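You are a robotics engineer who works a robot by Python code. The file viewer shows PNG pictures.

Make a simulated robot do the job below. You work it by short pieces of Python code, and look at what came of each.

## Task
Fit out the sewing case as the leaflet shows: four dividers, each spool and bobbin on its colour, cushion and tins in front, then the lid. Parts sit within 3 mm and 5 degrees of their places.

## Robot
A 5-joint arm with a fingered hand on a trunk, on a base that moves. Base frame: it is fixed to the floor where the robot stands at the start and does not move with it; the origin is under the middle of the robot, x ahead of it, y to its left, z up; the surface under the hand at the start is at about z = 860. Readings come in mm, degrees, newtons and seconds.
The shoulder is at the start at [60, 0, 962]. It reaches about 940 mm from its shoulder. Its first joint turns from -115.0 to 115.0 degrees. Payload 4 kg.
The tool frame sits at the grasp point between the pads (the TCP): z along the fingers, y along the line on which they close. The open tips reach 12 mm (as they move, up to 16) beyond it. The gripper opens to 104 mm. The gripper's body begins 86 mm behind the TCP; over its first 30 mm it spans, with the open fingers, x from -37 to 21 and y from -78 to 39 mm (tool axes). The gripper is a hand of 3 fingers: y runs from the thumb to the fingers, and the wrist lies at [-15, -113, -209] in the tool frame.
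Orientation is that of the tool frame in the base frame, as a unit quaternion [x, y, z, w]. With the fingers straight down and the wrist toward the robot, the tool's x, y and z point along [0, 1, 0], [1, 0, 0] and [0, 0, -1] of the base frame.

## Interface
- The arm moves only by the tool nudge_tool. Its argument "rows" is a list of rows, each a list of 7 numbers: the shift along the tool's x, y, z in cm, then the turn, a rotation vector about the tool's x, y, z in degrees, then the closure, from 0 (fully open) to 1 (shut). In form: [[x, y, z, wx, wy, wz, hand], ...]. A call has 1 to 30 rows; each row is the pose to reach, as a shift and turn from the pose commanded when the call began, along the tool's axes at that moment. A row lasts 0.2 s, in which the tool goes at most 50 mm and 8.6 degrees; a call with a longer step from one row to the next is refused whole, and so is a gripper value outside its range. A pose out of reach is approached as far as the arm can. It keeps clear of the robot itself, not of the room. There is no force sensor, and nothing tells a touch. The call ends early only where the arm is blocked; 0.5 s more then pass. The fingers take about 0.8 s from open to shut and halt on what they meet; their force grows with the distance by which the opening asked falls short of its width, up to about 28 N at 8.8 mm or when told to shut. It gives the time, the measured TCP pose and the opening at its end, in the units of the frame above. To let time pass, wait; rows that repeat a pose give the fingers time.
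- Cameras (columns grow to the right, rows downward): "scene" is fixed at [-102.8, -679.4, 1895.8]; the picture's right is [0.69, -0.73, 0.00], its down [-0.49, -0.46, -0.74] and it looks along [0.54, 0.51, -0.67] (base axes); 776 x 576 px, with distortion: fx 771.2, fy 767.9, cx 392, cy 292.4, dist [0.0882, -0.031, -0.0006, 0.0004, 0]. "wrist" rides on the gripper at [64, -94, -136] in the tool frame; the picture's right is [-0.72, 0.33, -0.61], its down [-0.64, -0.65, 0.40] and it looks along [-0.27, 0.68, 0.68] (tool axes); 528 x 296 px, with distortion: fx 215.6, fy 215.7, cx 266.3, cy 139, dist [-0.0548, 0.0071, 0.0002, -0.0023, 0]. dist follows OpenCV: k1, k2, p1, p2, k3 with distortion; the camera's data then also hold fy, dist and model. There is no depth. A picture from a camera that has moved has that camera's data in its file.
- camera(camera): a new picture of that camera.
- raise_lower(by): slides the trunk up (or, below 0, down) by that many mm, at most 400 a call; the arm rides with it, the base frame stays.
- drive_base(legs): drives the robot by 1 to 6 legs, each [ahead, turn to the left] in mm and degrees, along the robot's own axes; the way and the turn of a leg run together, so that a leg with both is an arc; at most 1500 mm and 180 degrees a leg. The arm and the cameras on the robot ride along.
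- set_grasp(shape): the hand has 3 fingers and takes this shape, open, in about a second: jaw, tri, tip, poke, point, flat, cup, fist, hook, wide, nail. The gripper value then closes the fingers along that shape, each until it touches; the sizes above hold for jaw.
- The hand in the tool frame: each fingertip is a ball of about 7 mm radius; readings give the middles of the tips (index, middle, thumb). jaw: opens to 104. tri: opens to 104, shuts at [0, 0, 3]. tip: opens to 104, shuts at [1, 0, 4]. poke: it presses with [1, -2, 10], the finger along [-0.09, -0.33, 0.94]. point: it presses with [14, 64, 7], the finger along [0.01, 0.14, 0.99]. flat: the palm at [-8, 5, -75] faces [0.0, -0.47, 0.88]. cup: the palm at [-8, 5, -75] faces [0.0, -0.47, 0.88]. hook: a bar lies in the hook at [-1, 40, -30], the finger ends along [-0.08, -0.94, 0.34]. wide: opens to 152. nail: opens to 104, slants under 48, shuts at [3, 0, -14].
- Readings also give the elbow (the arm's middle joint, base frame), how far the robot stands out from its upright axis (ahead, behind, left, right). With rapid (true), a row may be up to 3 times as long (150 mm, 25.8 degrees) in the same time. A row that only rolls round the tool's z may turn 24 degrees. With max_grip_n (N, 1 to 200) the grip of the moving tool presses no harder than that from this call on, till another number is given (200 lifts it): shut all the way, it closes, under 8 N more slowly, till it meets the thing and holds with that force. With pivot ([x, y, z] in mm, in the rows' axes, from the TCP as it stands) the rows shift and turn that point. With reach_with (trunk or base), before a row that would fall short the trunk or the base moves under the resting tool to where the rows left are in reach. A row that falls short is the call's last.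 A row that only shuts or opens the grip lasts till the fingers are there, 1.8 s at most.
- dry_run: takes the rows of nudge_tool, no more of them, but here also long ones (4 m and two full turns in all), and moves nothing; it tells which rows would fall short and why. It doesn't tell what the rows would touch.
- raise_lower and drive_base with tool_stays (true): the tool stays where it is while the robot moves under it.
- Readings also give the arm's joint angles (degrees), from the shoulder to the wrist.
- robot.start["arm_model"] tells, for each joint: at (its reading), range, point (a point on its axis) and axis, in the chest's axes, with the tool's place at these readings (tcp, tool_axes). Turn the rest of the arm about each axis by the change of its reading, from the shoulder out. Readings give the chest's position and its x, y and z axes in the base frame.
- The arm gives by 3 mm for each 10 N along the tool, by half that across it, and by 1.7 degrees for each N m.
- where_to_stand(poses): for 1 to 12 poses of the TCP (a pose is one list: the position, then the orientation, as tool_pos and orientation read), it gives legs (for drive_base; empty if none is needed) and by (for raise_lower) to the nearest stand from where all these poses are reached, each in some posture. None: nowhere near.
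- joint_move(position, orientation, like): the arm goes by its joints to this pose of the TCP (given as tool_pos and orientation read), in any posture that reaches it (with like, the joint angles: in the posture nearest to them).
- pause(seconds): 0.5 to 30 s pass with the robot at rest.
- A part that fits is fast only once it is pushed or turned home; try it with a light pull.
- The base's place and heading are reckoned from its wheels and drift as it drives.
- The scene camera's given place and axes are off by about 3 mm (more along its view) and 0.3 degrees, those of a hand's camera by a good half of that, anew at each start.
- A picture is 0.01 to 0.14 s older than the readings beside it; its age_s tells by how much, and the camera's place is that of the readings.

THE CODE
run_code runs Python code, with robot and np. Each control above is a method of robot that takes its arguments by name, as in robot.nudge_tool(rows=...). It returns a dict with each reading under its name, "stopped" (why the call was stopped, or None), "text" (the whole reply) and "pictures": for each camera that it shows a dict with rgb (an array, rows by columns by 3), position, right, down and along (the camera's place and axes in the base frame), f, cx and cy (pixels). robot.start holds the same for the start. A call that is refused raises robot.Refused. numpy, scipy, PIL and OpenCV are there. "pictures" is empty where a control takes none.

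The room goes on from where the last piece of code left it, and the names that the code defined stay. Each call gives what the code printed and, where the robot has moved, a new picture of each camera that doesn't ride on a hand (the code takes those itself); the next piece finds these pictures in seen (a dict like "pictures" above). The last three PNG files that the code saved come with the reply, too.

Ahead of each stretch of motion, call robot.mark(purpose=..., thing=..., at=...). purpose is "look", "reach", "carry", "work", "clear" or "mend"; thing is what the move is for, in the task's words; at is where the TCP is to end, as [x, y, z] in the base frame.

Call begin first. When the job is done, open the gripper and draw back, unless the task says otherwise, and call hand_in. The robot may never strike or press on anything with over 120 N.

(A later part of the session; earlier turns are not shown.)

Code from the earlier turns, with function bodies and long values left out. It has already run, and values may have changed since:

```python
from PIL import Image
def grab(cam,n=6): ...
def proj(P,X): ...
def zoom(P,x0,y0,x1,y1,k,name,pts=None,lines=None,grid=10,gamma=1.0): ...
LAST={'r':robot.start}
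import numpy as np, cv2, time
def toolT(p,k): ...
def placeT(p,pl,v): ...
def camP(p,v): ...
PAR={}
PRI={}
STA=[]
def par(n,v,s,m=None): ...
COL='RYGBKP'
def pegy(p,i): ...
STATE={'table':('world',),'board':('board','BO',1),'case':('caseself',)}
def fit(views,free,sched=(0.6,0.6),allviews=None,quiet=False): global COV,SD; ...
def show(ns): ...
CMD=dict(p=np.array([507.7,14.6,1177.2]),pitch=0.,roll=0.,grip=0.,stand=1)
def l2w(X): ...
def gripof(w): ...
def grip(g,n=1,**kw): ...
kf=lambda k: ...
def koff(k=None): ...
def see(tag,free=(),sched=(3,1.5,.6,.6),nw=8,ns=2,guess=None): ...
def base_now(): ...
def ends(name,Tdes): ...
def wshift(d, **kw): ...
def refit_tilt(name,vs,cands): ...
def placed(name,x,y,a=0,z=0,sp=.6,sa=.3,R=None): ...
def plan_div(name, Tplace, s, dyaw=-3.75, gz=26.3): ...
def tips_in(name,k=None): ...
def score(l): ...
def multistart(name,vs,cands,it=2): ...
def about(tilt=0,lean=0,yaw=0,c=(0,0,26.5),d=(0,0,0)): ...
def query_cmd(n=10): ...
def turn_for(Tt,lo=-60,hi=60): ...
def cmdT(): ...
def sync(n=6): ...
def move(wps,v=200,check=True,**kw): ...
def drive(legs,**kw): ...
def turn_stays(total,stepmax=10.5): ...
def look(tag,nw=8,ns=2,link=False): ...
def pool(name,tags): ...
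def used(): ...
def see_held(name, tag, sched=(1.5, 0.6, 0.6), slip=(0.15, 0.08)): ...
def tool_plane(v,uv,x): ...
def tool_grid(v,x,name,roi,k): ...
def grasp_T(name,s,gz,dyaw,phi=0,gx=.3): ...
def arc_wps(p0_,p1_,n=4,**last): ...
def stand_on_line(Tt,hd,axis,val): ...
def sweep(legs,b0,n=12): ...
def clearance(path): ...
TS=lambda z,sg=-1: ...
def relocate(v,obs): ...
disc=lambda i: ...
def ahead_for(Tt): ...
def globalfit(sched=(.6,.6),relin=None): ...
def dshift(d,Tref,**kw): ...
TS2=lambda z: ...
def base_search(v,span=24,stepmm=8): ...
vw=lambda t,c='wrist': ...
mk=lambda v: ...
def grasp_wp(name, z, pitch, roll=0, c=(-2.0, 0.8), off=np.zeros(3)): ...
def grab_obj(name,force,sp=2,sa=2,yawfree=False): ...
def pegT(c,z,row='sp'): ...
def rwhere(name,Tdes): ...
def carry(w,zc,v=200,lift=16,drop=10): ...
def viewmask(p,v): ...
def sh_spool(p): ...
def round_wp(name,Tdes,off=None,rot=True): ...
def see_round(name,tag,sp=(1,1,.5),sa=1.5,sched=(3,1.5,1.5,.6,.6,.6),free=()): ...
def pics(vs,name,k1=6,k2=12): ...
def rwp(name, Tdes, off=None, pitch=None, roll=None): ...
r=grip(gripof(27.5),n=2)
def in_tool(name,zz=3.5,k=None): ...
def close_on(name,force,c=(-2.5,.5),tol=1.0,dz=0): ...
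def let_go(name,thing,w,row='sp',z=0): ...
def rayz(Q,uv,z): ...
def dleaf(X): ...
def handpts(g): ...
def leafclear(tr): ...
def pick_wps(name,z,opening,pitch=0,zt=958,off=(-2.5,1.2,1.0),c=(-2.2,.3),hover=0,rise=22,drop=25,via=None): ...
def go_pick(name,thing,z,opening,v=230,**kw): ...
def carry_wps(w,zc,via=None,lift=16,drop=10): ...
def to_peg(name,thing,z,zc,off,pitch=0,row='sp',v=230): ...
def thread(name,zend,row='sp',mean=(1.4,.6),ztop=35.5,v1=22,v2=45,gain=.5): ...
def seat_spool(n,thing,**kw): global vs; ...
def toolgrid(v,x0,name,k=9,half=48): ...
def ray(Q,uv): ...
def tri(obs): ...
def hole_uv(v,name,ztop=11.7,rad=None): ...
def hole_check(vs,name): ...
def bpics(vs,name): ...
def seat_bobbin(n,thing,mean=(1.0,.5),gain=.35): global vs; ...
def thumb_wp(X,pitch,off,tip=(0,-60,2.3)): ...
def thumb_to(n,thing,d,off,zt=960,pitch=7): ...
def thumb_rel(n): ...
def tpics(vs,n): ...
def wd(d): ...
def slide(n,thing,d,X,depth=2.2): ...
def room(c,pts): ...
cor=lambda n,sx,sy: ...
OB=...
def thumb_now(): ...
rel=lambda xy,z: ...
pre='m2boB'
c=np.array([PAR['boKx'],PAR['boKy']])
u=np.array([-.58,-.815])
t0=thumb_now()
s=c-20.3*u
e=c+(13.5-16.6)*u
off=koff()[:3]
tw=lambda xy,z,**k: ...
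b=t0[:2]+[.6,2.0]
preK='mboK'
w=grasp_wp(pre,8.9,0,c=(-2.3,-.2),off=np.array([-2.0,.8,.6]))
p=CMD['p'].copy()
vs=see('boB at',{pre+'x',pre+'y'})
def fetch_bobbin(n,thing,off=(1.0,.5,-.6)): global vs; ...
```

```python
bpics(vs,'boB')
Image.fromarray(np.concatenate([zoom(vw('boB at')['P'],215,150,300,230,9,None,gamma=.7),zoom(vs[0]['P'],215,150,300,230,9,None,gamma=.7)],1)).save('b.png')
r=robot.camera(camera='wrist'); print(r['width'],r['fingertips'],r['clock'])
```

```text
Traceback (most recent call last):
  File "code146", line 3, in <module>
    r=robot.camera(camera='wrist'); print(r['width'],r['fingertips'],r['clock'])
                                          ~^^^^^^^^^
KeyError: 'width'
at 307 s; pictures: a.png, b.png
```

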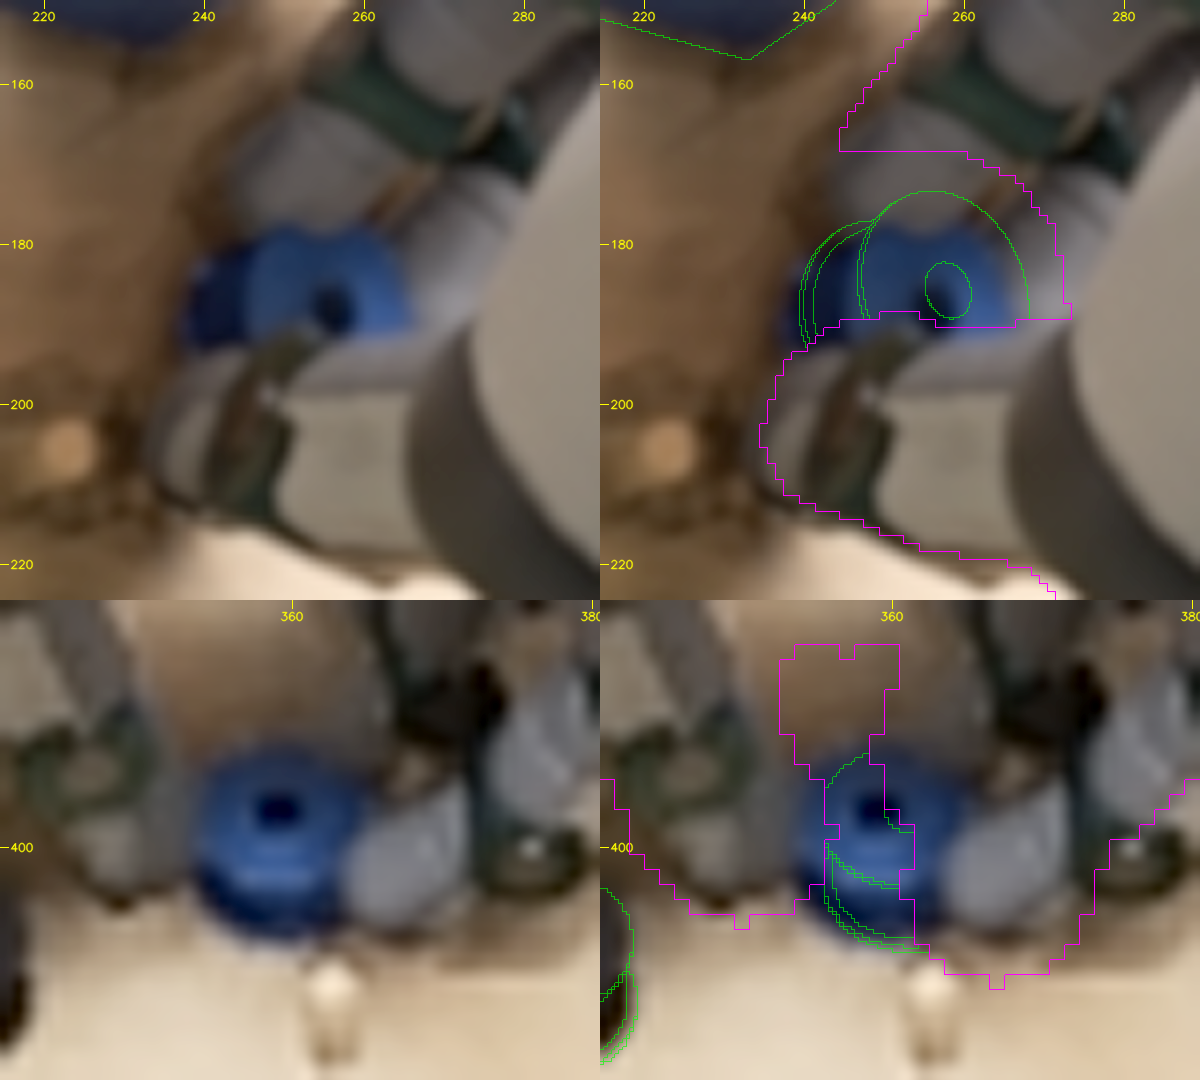

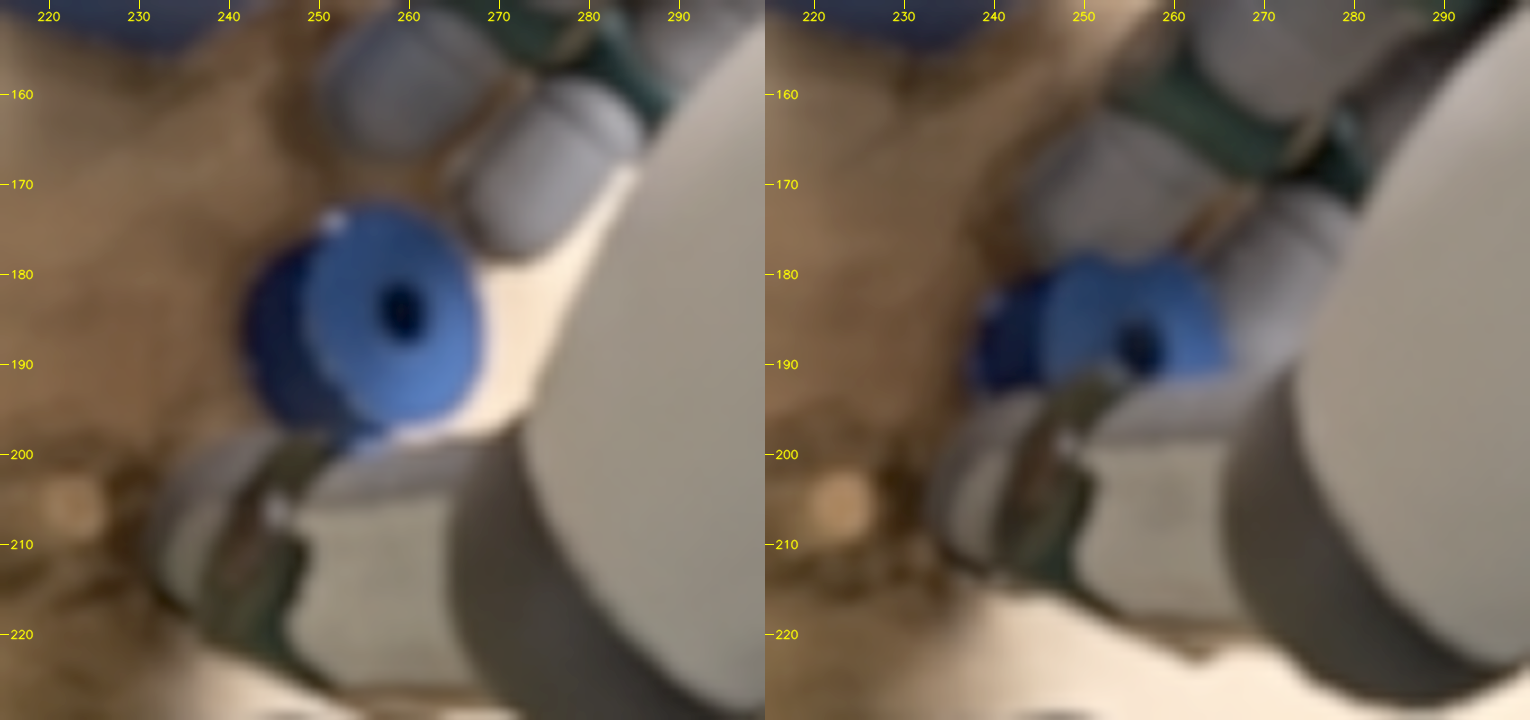

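```python
def recentre(v,name,uv=None):
    # shift the in-hand estimate (in the tool's x, y) so that the hole lands on its dark spot
    pl=STATE[name]; Q=camP(PAR,v); X=(placeT(PAR,pl,v)@[0,0,11.7,1])[:3]; u0=proj(Q,X)
    if uv is None:
        g=v['P']['f32'].mean(2); dog=cv2.GaussianBlur(g,(0,0),1.6)/(cv2.GaussianBlur(g,(0,0),4)+5); yy,xx=np.mgrid[:g.shape[0],:g.shape[1]]
        dog[(np.hypot(xx-u0[0],yy-u0[1])>8)|(yy>190.5)]=9; y,x=np.unravel_index(dog.argmin(),dog.shape); uv=(x,y)
    Y=rayz(Q,uv,X[2]); d=placeT(PAR,pl,v)[:3,:3].T@(Y-X); print('recentre',uv,u0.round(1),d.round(1))
    for i in range(2): PAR[pl[1]+str(i)]+=d[i]; PRI[pl[1]+str(i)]=(PAR[pl[1]+str(i)],1.5)
    return {pl[1]+str(i) for i in range(6)}
gf=recentre(vs[0],'boB',(256,188.5)); fit(vs,gf|kf(vs[0]['k']),(1.5,.6,.6),quiet=True); in_tool('boB'); print(koff().round(2))
to_peg('boB','blue bobbin',45,952,(1.1,.7,-.6),row='bo')
vs=see_round('boB','boB over',sa=2,sp=(2,2,.7)); rwhere('boB',pegT('B',0,'bo')); in_tool('boB'); print(LAST['r']['fingertips']); hole_check(vs,'boB'); bpics(vs,'boB')
```

```text
recentre (256, 188.5) [258.1 185.9] [-2.1  2.5  0. ]
boB axis at tips (tool x,y) [-0.92 -4.32] height of tips on it 8.9 dir [-0.89  0.25]
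[-4.11  0.81  2.56  0.14  0.27 -0.15]
via None leaflet clearance 96 lean [ 0.18 -0.9 ]
t 310.8  read-cmd [-2.3  0.8  1.3] [0.   0.31 0.13] fk-cmd [-1.1  0.7  1.5] w 5.8 chz 1069.3 qc [ 2.35 49.46 67.11 26.44 -0.  ] dq [-0.05 -0.26  0.19  0.16 -0.1 ]
tiles 366 med shift 0.34 koff [0.48 0.98 0.24 0.02 0.07 0.16] reading [-1.62  0.63  1.56 -0.03  0.11  0.15]
in-hand change [ 1.06 -0.96 -0.08  1.65 -0.6 ] sd [0.4  0.57 0.61 1.57 1.71] score 2.79
boB bottom centre [ 0.78  0.07 45.75] axis lean x,y deg [ 0.65 -2.64]
boB axis at tips (tool x,y) [-1.3  -2.82] height of tips on it 9.0 dir [-2.56  0.78]
[[5.3, 8.1, 3.6], [-11.6, 9.0, 4.5], [-0.5, -16.9, 4.5]]
hole px off model: wrist [-0.14  0.53] scene [ 0.11 -0.18] triangulated rel. pin [ 0.79 -0.59 45.95] [0.4, 0.4]
at 311 s; pictures: scene, a.png
```

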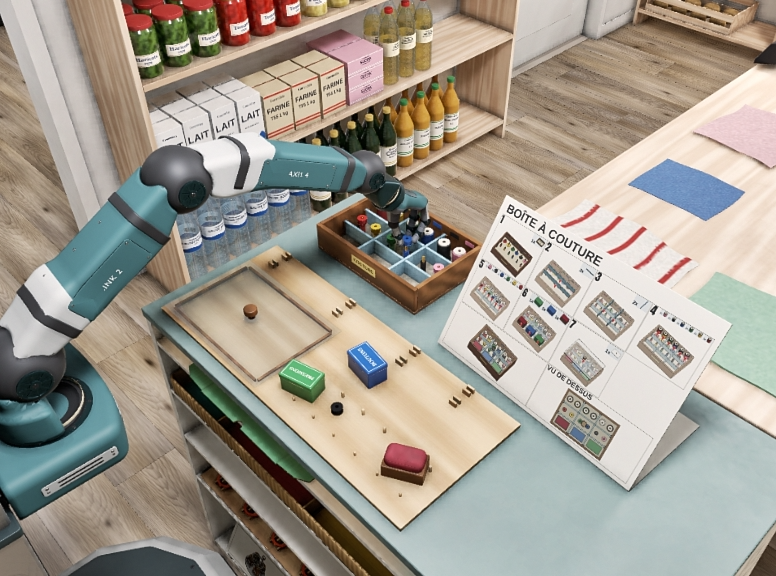

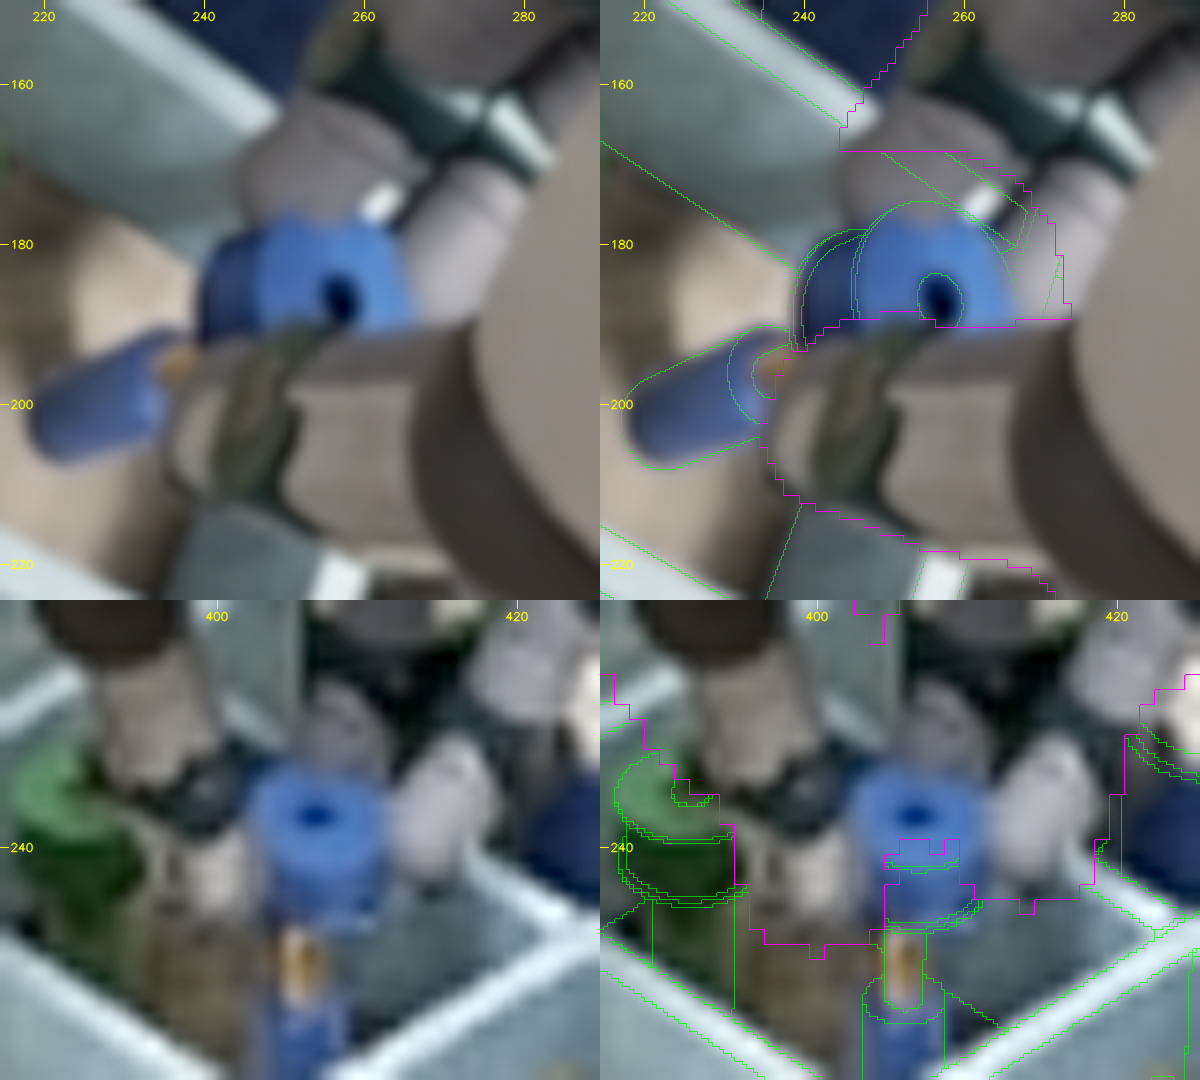

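```python
def let_go(name,thing,w,row='sp',z=0):
    robot.mark(purpose='clear',thing=thing,at=[float(a) for a in l2w(CMD['p']+[0,0,30]).round(0)])
    c_,_=in_tool(name)
    if row=='bo' and abs(c_[1])>1.3: move([dict(p=CMD['p']+cmdT()[:3,:3]@[0,c_[1]*.9,0],grip=gripof(w))],v=30)
    else: grip(gripof(w),n=2)
    gf=placed(name,PAR['px' if row=='sp' else 'bx'],pegy(PAR,COL.index(name[2])),z=z,sp=1,sa=1)
    vs=see(name+' home',gf,(3,1.5,.6,.6)); show(sorted(gf)); print('score %.2f'%score(vs[0]['lin'])); in_tool(name); print(LAST['r']['fingertips']); return vs
seat_bobbin('boB','blue bobbin',gain=.3)
```

```text
boB axis at tips (tool x,y) [-1.3  -2.82] height of tips on it 9.0 dir [-2.56  0.78]
correction [-0.79  0.07]
t 311.9  read-cmd [-3.   0.4  0.2] [0.   0.32 0.13] fk-cmd [-1.8  0.8  0. ] w 6.6 chz 1069.3 qc [ 2.35 50.03 67.74 25.24 -0.  ] dq [-0.05 -0.23  0.36  0.06 -0.1 ]
tiles 375 med shift 0.34 koff [-0.02  0.82 -0.38  0.02  0.07  0.15] reading [-1.92  0.41  0.46 -0.09  0.14  0.2 ]
in-hand change [ 0.12  0.   -0.39  1.23 -0.48] sd [0.39 0.52 0.7  2.08 1.9 ] score 2.78
boB bottom centre [-0.42  0.09 35.  ] axis lean x,y deg [ 0.92 -3.92]
boB axis at tips (tool x,y) [-1.43 -2.66] height of tips on it 9.4 dir [-3.82  1.15]
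t 312.6  read-cmd [-2.3 -0.  -0.3] [0.   0.32 0.13] fk-cmd [-1.8  0.8  0. ] w 6.8 chz 1069.3 qc [ 2.35 50.73 67.92 24.34  0.  ] dq [-0.05 -0.23  0.38  0.06 -0.1 ]
tiles 374 med shift 0.33 koff [-0.11  1.04 -0.59  0.05  0.12  0.17] reading [-2.11  0.21 -0.02 -0.06  0.15  0.11]
in-hand change [-0.08 -0.1  -0.18 -0.14  0.31] sd [0.44 0.54 0.8  2.12 2.18] score 2.77
boB bottom centre [-0.31  0.16 25.9 ] axis lean x,y deg [ 1.17 -3.67]
boB axis at tips (tool x,y) [-1.51 -2.63] height of tips on it 9.5 dir [-3.53  1.31]
boB axis at tips (tool x,y) [-1.51 -2.63] height of tips on it 9.5 dir [-3.53  1.31]
t 314.6  read-cmd [-1.7 -0.7  0.2] [-0.08  0.25  0.13] fk-cmd [-1.8  0.8 -0.2] w 24.1 chz 1069.4 qc [ 2.35 50.3  68.75 23.95  0.  ] dq [-0.05 -0.2   0.35  0.05 -0.1 ]
tiles 369 med shift 0.46 koff [ 0.09  0.32 -0.1  -0.    0.02  0.18] reading [-1.81  0.    0.33 -0.05  0.11  0.12]
pboB_0 -0.10(0.53), pboB_1 -0.14(0.42), pboB_2 -0.14(0.73), pboB_3 -0.16(0.93), pboB_4 0.13(0.94), pboB_5 0.02(1.00)
score 3.03
boB axis at tips (tool x,y) [-0.47 -0.48] height of tips on it 9.9 dir [0.16 0.11]
[[6.3, 18.3, 3.9], [-11.2, 17.8, 3.8], [0.6, -20.1, 3.4]]
at 315 s; pictures: scene, a.png
```

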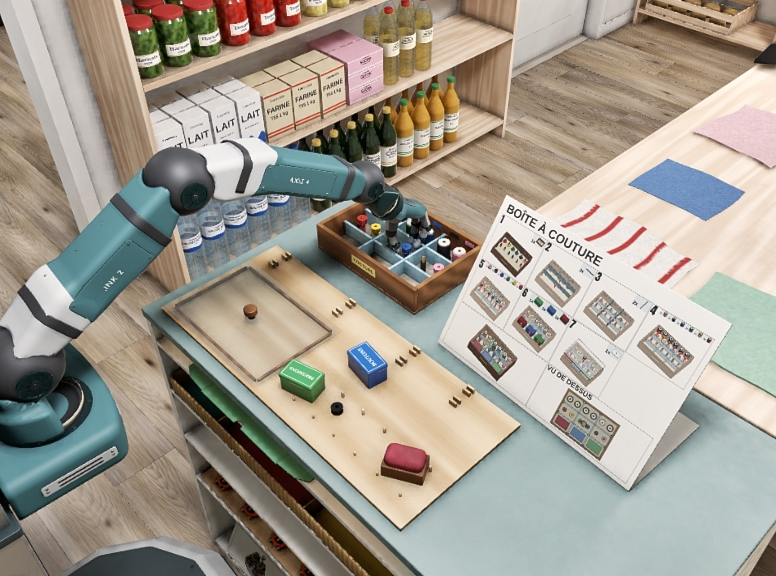

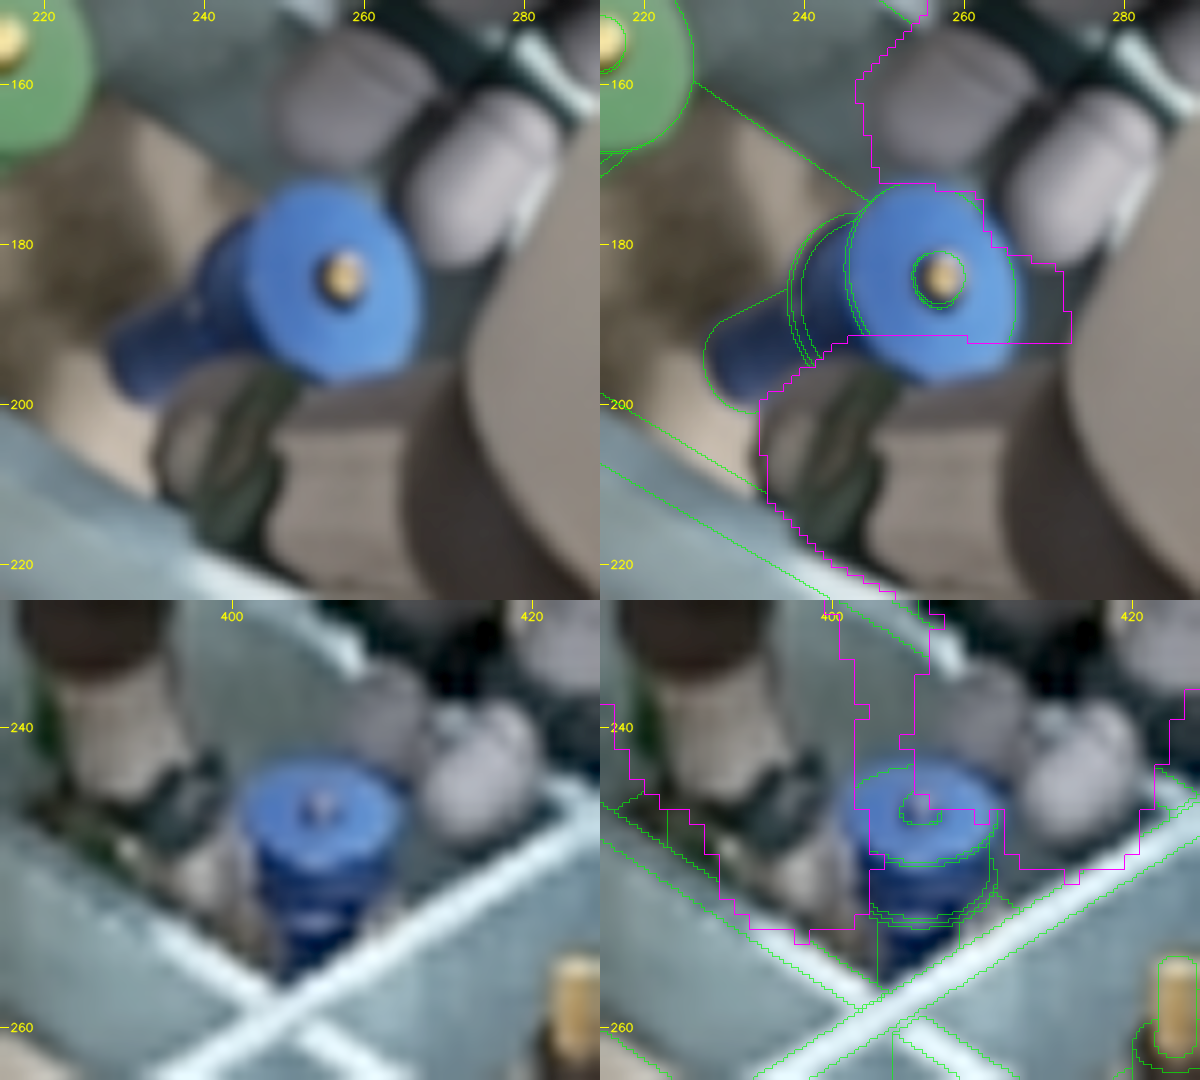

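```python
w=go_pick(preK,'black bobbin',9.2,31,off=(-2.6,.9,.9),c=(-2.3,-.2),zt=953,drop=20)
vs=see('boK at',{preK+'x',preK+'y'}); c_,h_=in_tool('boK'); show([preK+'x',preK+'y']); print(score(vs[0]['lin'])); bpics(vs,'boK')
```

```text
via None leaflet clearance 106
t 318.7  read-cmd [-2.2  1.3  0.9] [-0.04 -0.14  0.13] fk-cmd [-2.2  2.1  0.8] w 28.6 chz 1069.5 qc [ 33.56  15.88 136.3   -9.19  -0.  ] dq [-0.06 -0.48  0.7  -0.41  0.1 ]
tiles 212 med shift 0.56 koff [-3.73  2.48  2.07 -0.15  0.22 -0.08] reading [-2.2   1.38  1.28 -0.08 -0.2  -0.02]
boK axis at tips (tool x,y) [-2.97  1.67] height of tips on it 10.4 dir [-0.25 -0.1 ]
mboKx 438.17(0.05), mboKy -42.76(0.05)
3.250530895437976
at 319 s; pictures: scene, a.png
```

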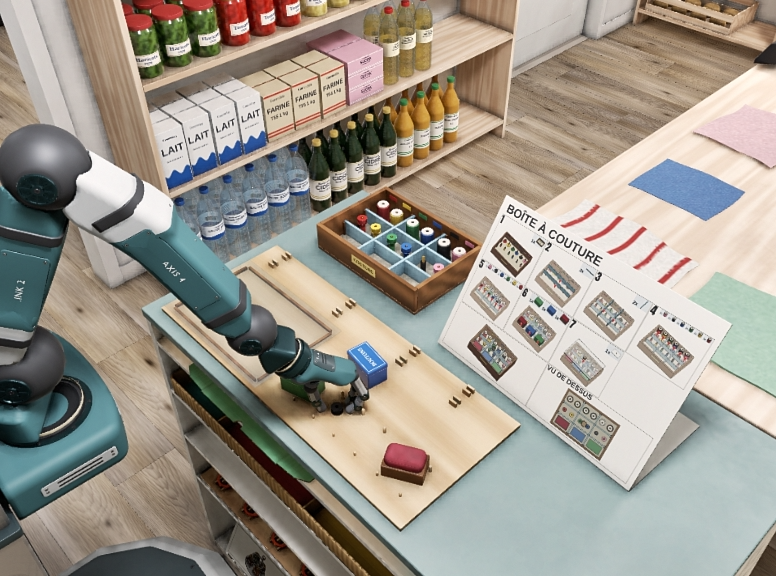

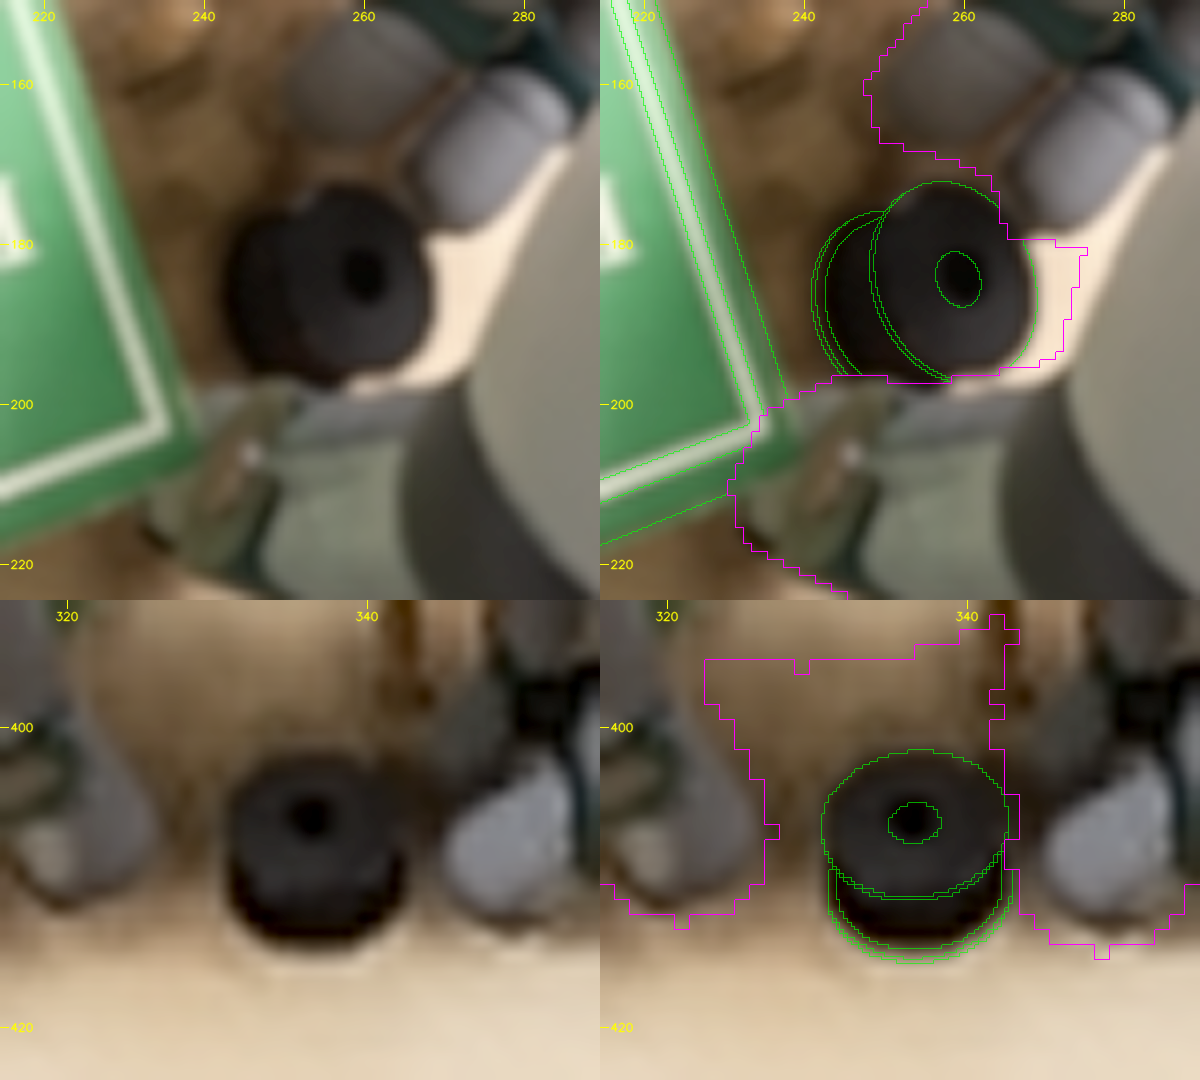

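```python
gf=close_on('boK',6,c=(-2.3,.3),dz=.5,tol=1.0)
vs=see('boK grip',gf); c_,h_=in_tool('boK'); print(score(vs[0]['lin'])); bpics(vs,'boK')
```

```text
boK axis at tips (tool x,y) [-2.97  1.67] height of tips on it 10.4 dir [-0.25 -0.1 ]
t 319.8  read-cmd [-1.7  0.3  3. ] [-0.23 -0.26  0.11] fk-cmd [-1.2  1.3  1.7] w 8.9 chz 1069.3 qc [ 33.64  16.09 136.06  -9.14   0.  ] dq [-0.04 -0.49  0.44 -0.16  0.  ]
[[6.5, 10.5, 5.6], [-11.6, 12.0, 5.4], [-0.8, -19.3, 4.1]]
tiles 212 med shift 0.64 koff [-2.74  1.55  2.93 -0.15  0.2  -0.06] reading [-1.44  0.48  2.45 -0.14 -0.23 -0.  ]
boK axis at tips (tool x,y) [-2.16 -2.48] height of tips on it 9.7 dir [-0.74 -0.33]
3.332100716294527
at 320 s; pictures: scene, a.png
```

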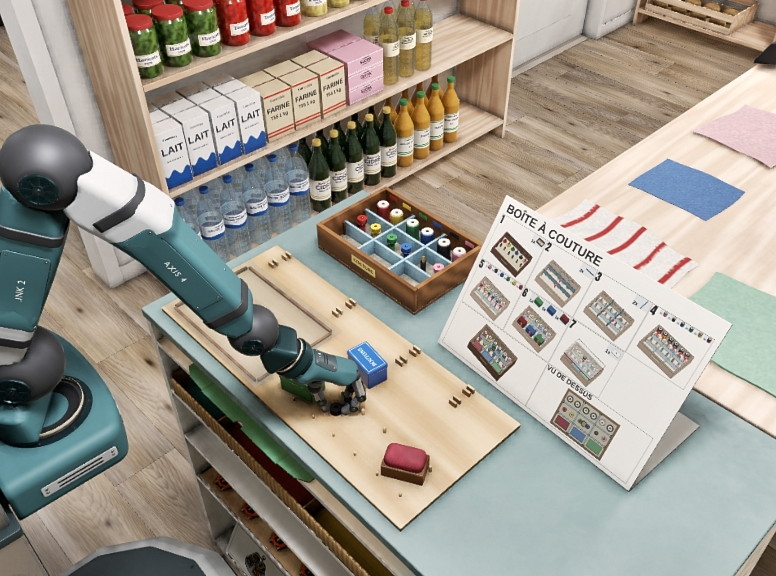

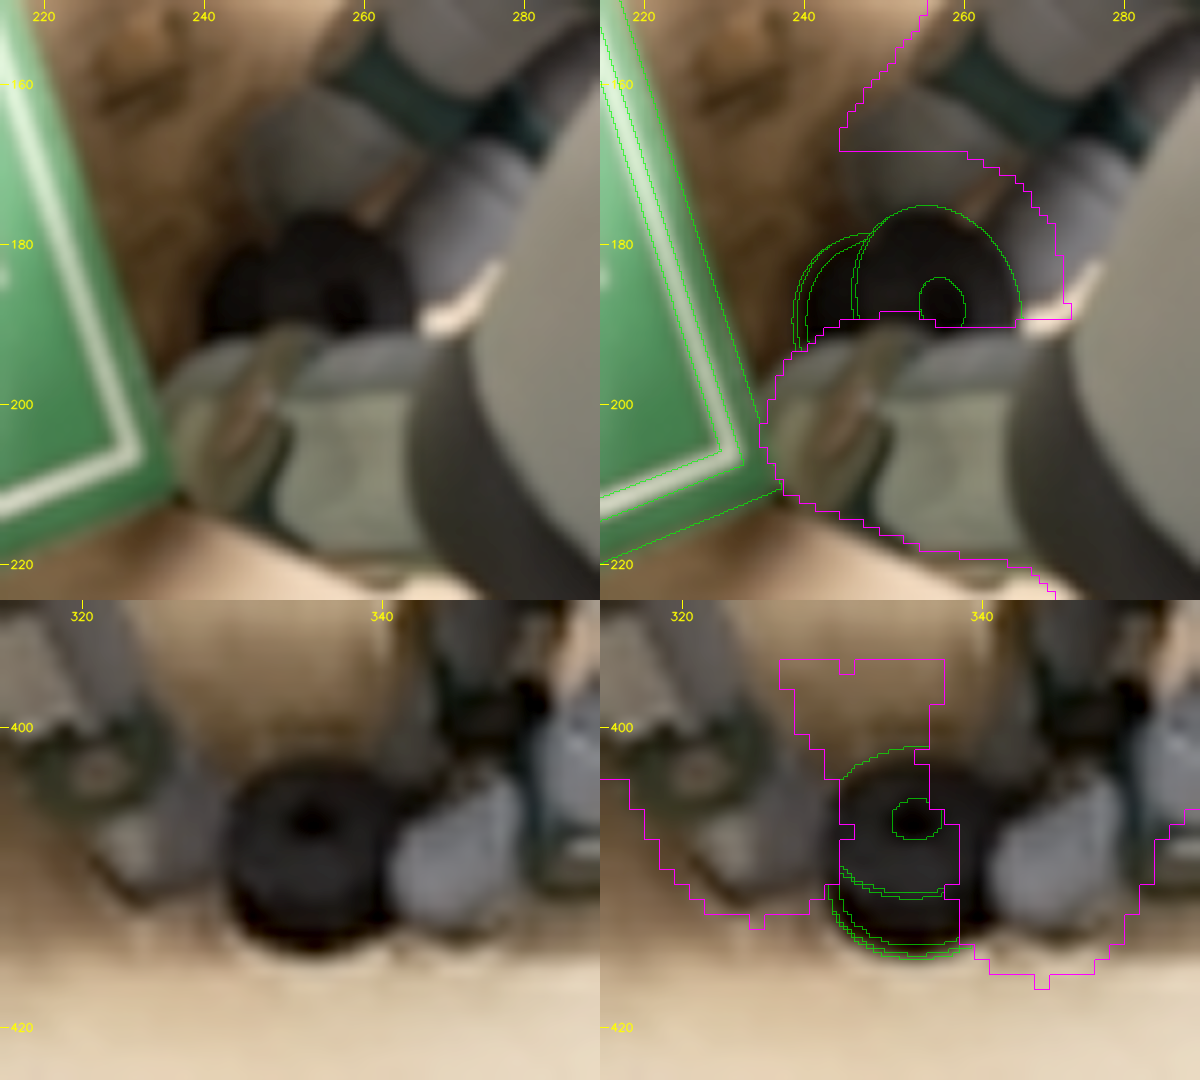

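```python
to_peg('boK','black bobbin',45.3,952,(0.8,.7,-.4),row='bo')
vs=see_round('boK','boK over',sa=2,sp=(1.5,1.5,.7)); rwhere('boK',pegT('K',0,'bo')); in_tool('boK'); print(LAST['r']['fingertips']); hole_check(vs,'boK'); bpics(vs,'boK')
```

```text
via None leaflet clearance 87 lean [-0.43 -0.69]
t 323.4  read-cmd [-0.2 -1.3  0.9] [ 0.01  0.   -0.03] fk-cmd [-0.3  0.   1.3] w 4.2 chz 1069.3 qc [ 6.09 49.95 66.04 27.02 -0.  ] dq [ 0.01 -0.15  0.06  0.08  0.  ]
tiles 373 med shift 0.33 koff [ 0.72 -1.03  0.76  0.15 -0.14 -0.02] reading [-0.73 -0.79  1.87 -0.   -0.   -0.03]
in-hand change [-1.43 -0.93 -0.44  0.31 -0.29] sd [0.75 0.8  0.62 1.95 1.94] score 2.69
boK bottom centre [-0.86 -3.22 45.99] axis lean x,y deg [-0.66 -1.24]
boK axis at tips (tool x,y) [-3.86 -3.  ] height of tips on it 10.2 dir [-1.16 -0.35]
[[6.0, 3.1, 2.4], [-10.4, 9.4, 3.3], [-0.8, -13.7, 2.5]]
hole px off model: wrist [-0.82 -2.04] scene [1.8  0.31] triangulated rel. pin [ 2.78 -4.28 42.95] [0.64, 0.64]
at 323 s; pictures: scene, a.png
```

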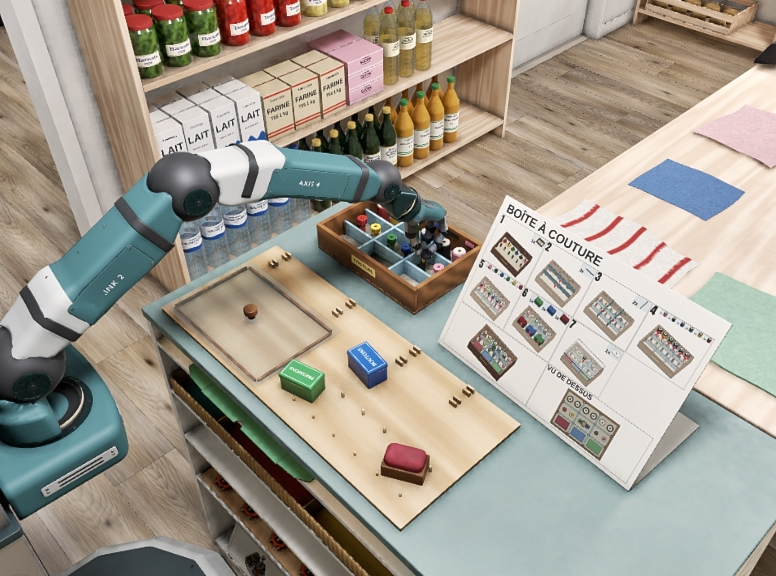

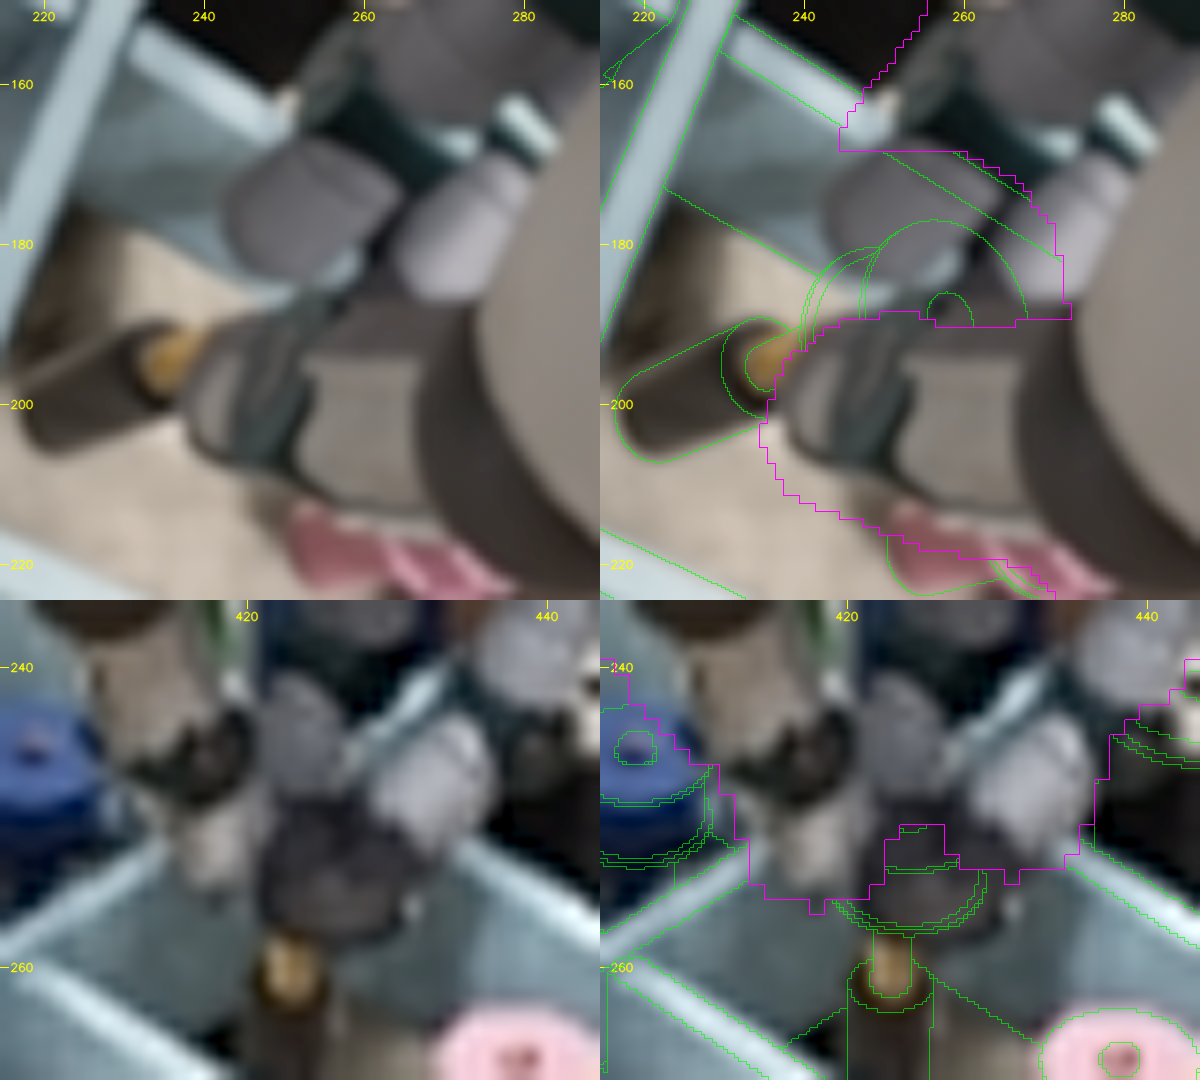

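```python
S=grab('scene',16); Wp=grab('wrist',16)
def enh(P,x0,y0,x1,y1,k,hi=140,g=.7):
    a=np.clip(P['f32']/hi,0,1)**g*255; return zoom(a.astype(np.uint8),x0,y0,x1,y1,k,None,grid=5)
a=enh(S,408,238,444,268,24); b=enh(vw('boB over','scene')['P'],389,224,425,254,24)
Image.fromarray(np.concatenate([a,b],1)).save('a.png')
Image.fromarray(enh(Wp,230,160,300,220,18,hi=170)).save('b.png')
T=toolT(PAR,len(STA)-1); Qs=camP(PAR,vs[1])
for f in LAST['r']['fingertips']: print(f,proj(Qs,(T@np.r_[f,1])[:3]).round(1),proj(camP(PAR,vs[0]),(T@np.r_[f,1])[:3]).round(1))
print(S['reading'])
```

```text
[6.0, 3.1, 2.4] [423.6 246.5] [251.8 176.8]
[-10.4, 9.4, 3.3] [431.1 249.9] [267.9 182.6]
[-0.8, -13.7, 2.5] [418.9 251.4] [250.2 198.7]
{'stopped': None, 'text': 'taken', 'taken': ''}
at 323 s; pictures: a.png, b.png
```

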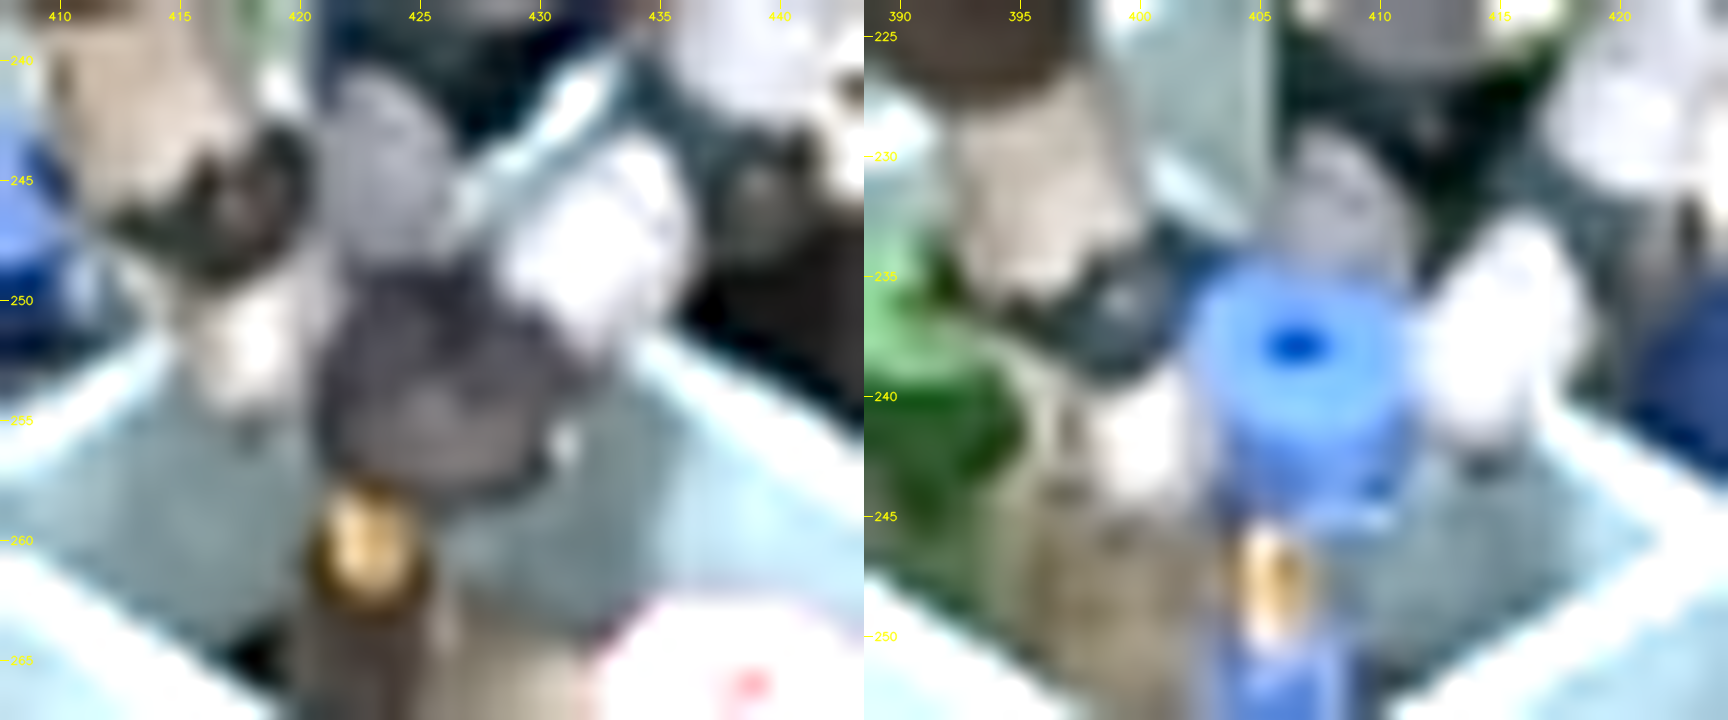

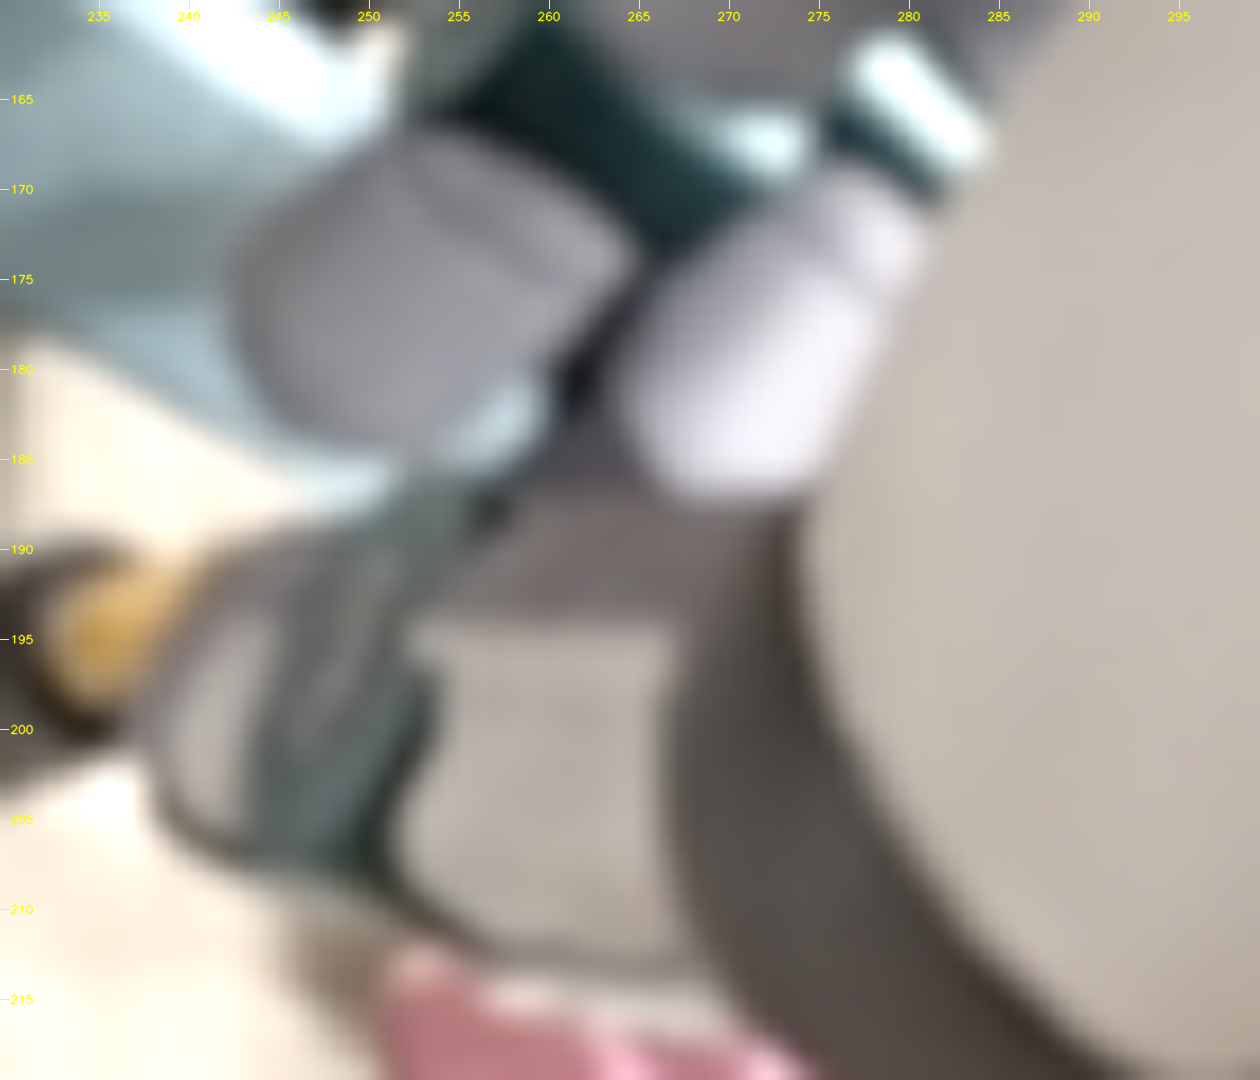

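```python
Ti=np.linalg.inv(T); o,d=ray(Qs,(426.0,251.8)); o=(Ti@np.r_[o,1])[:3]; d=Ti[:3,:3]@d; Qw=camP(PAR,vs[0]); th=np.linspace(0,2*np.pi,40)
L=[];cols=[(255,0,0),(255,255,0),(0,255,0),(0,255,255),(255,0,255)]
ft=np.array(LAST['r']['fingertips'])
for z,col in zip((-3,0,3,6,9),cols):
    c=o+d*(z-o[2])/d[2]; print(z,c.round(1),'horizontal distance of tips',np.hypot(*(ft[:,:2]-c[:2]).T).round(1))
    L.append((np.array([proj(Qw,(T@[c[0]+10.4*np.cos(a),c[1]+10.4*np.sin(a),z,1])[:3]) for a in th]),col))
a=(np.clip(Wp['f32']/130,0,1)**.8*255).astype(np.uint8)
Image.fromarray(np.concatenate([zoom(a,243,168,283,210,20,None,grid=5),zoom(a,243,168,283,210,20,None,lines=L,grid=5)],1)).save('a.png')
g=S['f32'].mean(2); np.set_printoptions(linewidth=200); print(np.arange(419,434)); print(np.c_[np.arange(246,261),g[246:261,419:434].round(0).astype(int)])
```

```text
-3 [-15.3  -7.2  -3. ] horizontal distance of tips [23.6 17.3 15.9]
0 [-12.4  -4.9   0. ] horizontal distance of tips [20.1 14.4 14.6]
3 [-9.5 -2.6  3. ] horizontal distance of tips [16.6 12.1 14.1]
6 [-6.7 -0.4  6. ] horizontal distance of tips [13.2 10.5 14.6]
9 [-3.8  1.9  9. ] horizontal distance of tips [ 9.9 10.  15.9]
[419 420 421 422 423 424 425 426 427 428 429 430 431 432 433]
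[[246  23  19  53  67  67  74  72  67 113  92  85  91 128 145 145]
 [247  18  35  56  60  65  65  61  78  82  66  94 119 145 155 163]
 [248  21  60  72  47  57  57  52  62  40  57 113 135 156 162 158]
 [249  74  91  79  38  27  21  19  20  18  50 119 139 159 156 144]
 [250 125  99  87  50  24  23  17  12  18  33  72  93 141 141 124]
 [251 127  92  80  32  25  25  27  16  16  24  30  34  88 117 100]
 [252 135  83  46  24  28  29  27  17  20  31  31  28  48  82  74]
 [253 115  76  27  23  29  28  28  28  28  31  32  31  29  41  53]
 [254  85  65  23  19  28  31  45  45  29  30  34  32  31  39  53]
 [255  54  54  17  25  34  39  49  52  42  44  41  33  57  56  59]
 [256  62  64  20  25  35  39  43  48  48  47  41  34  97  56  56]
 [257  61  61  31  19  29  37  42  48  47  42  32  19  64  51  55]
 [258  57  56  47  46  23  24  27  30  29  24  24  41  56  52  55]
 [259  57  52  50  99  65  53  34  30  44  46  50  58  56  51  53]
 [260  57  44  27 100  78  67  41  52  64  61  52  53  50  49  50]]
at 323 s; pictures: a.png
```

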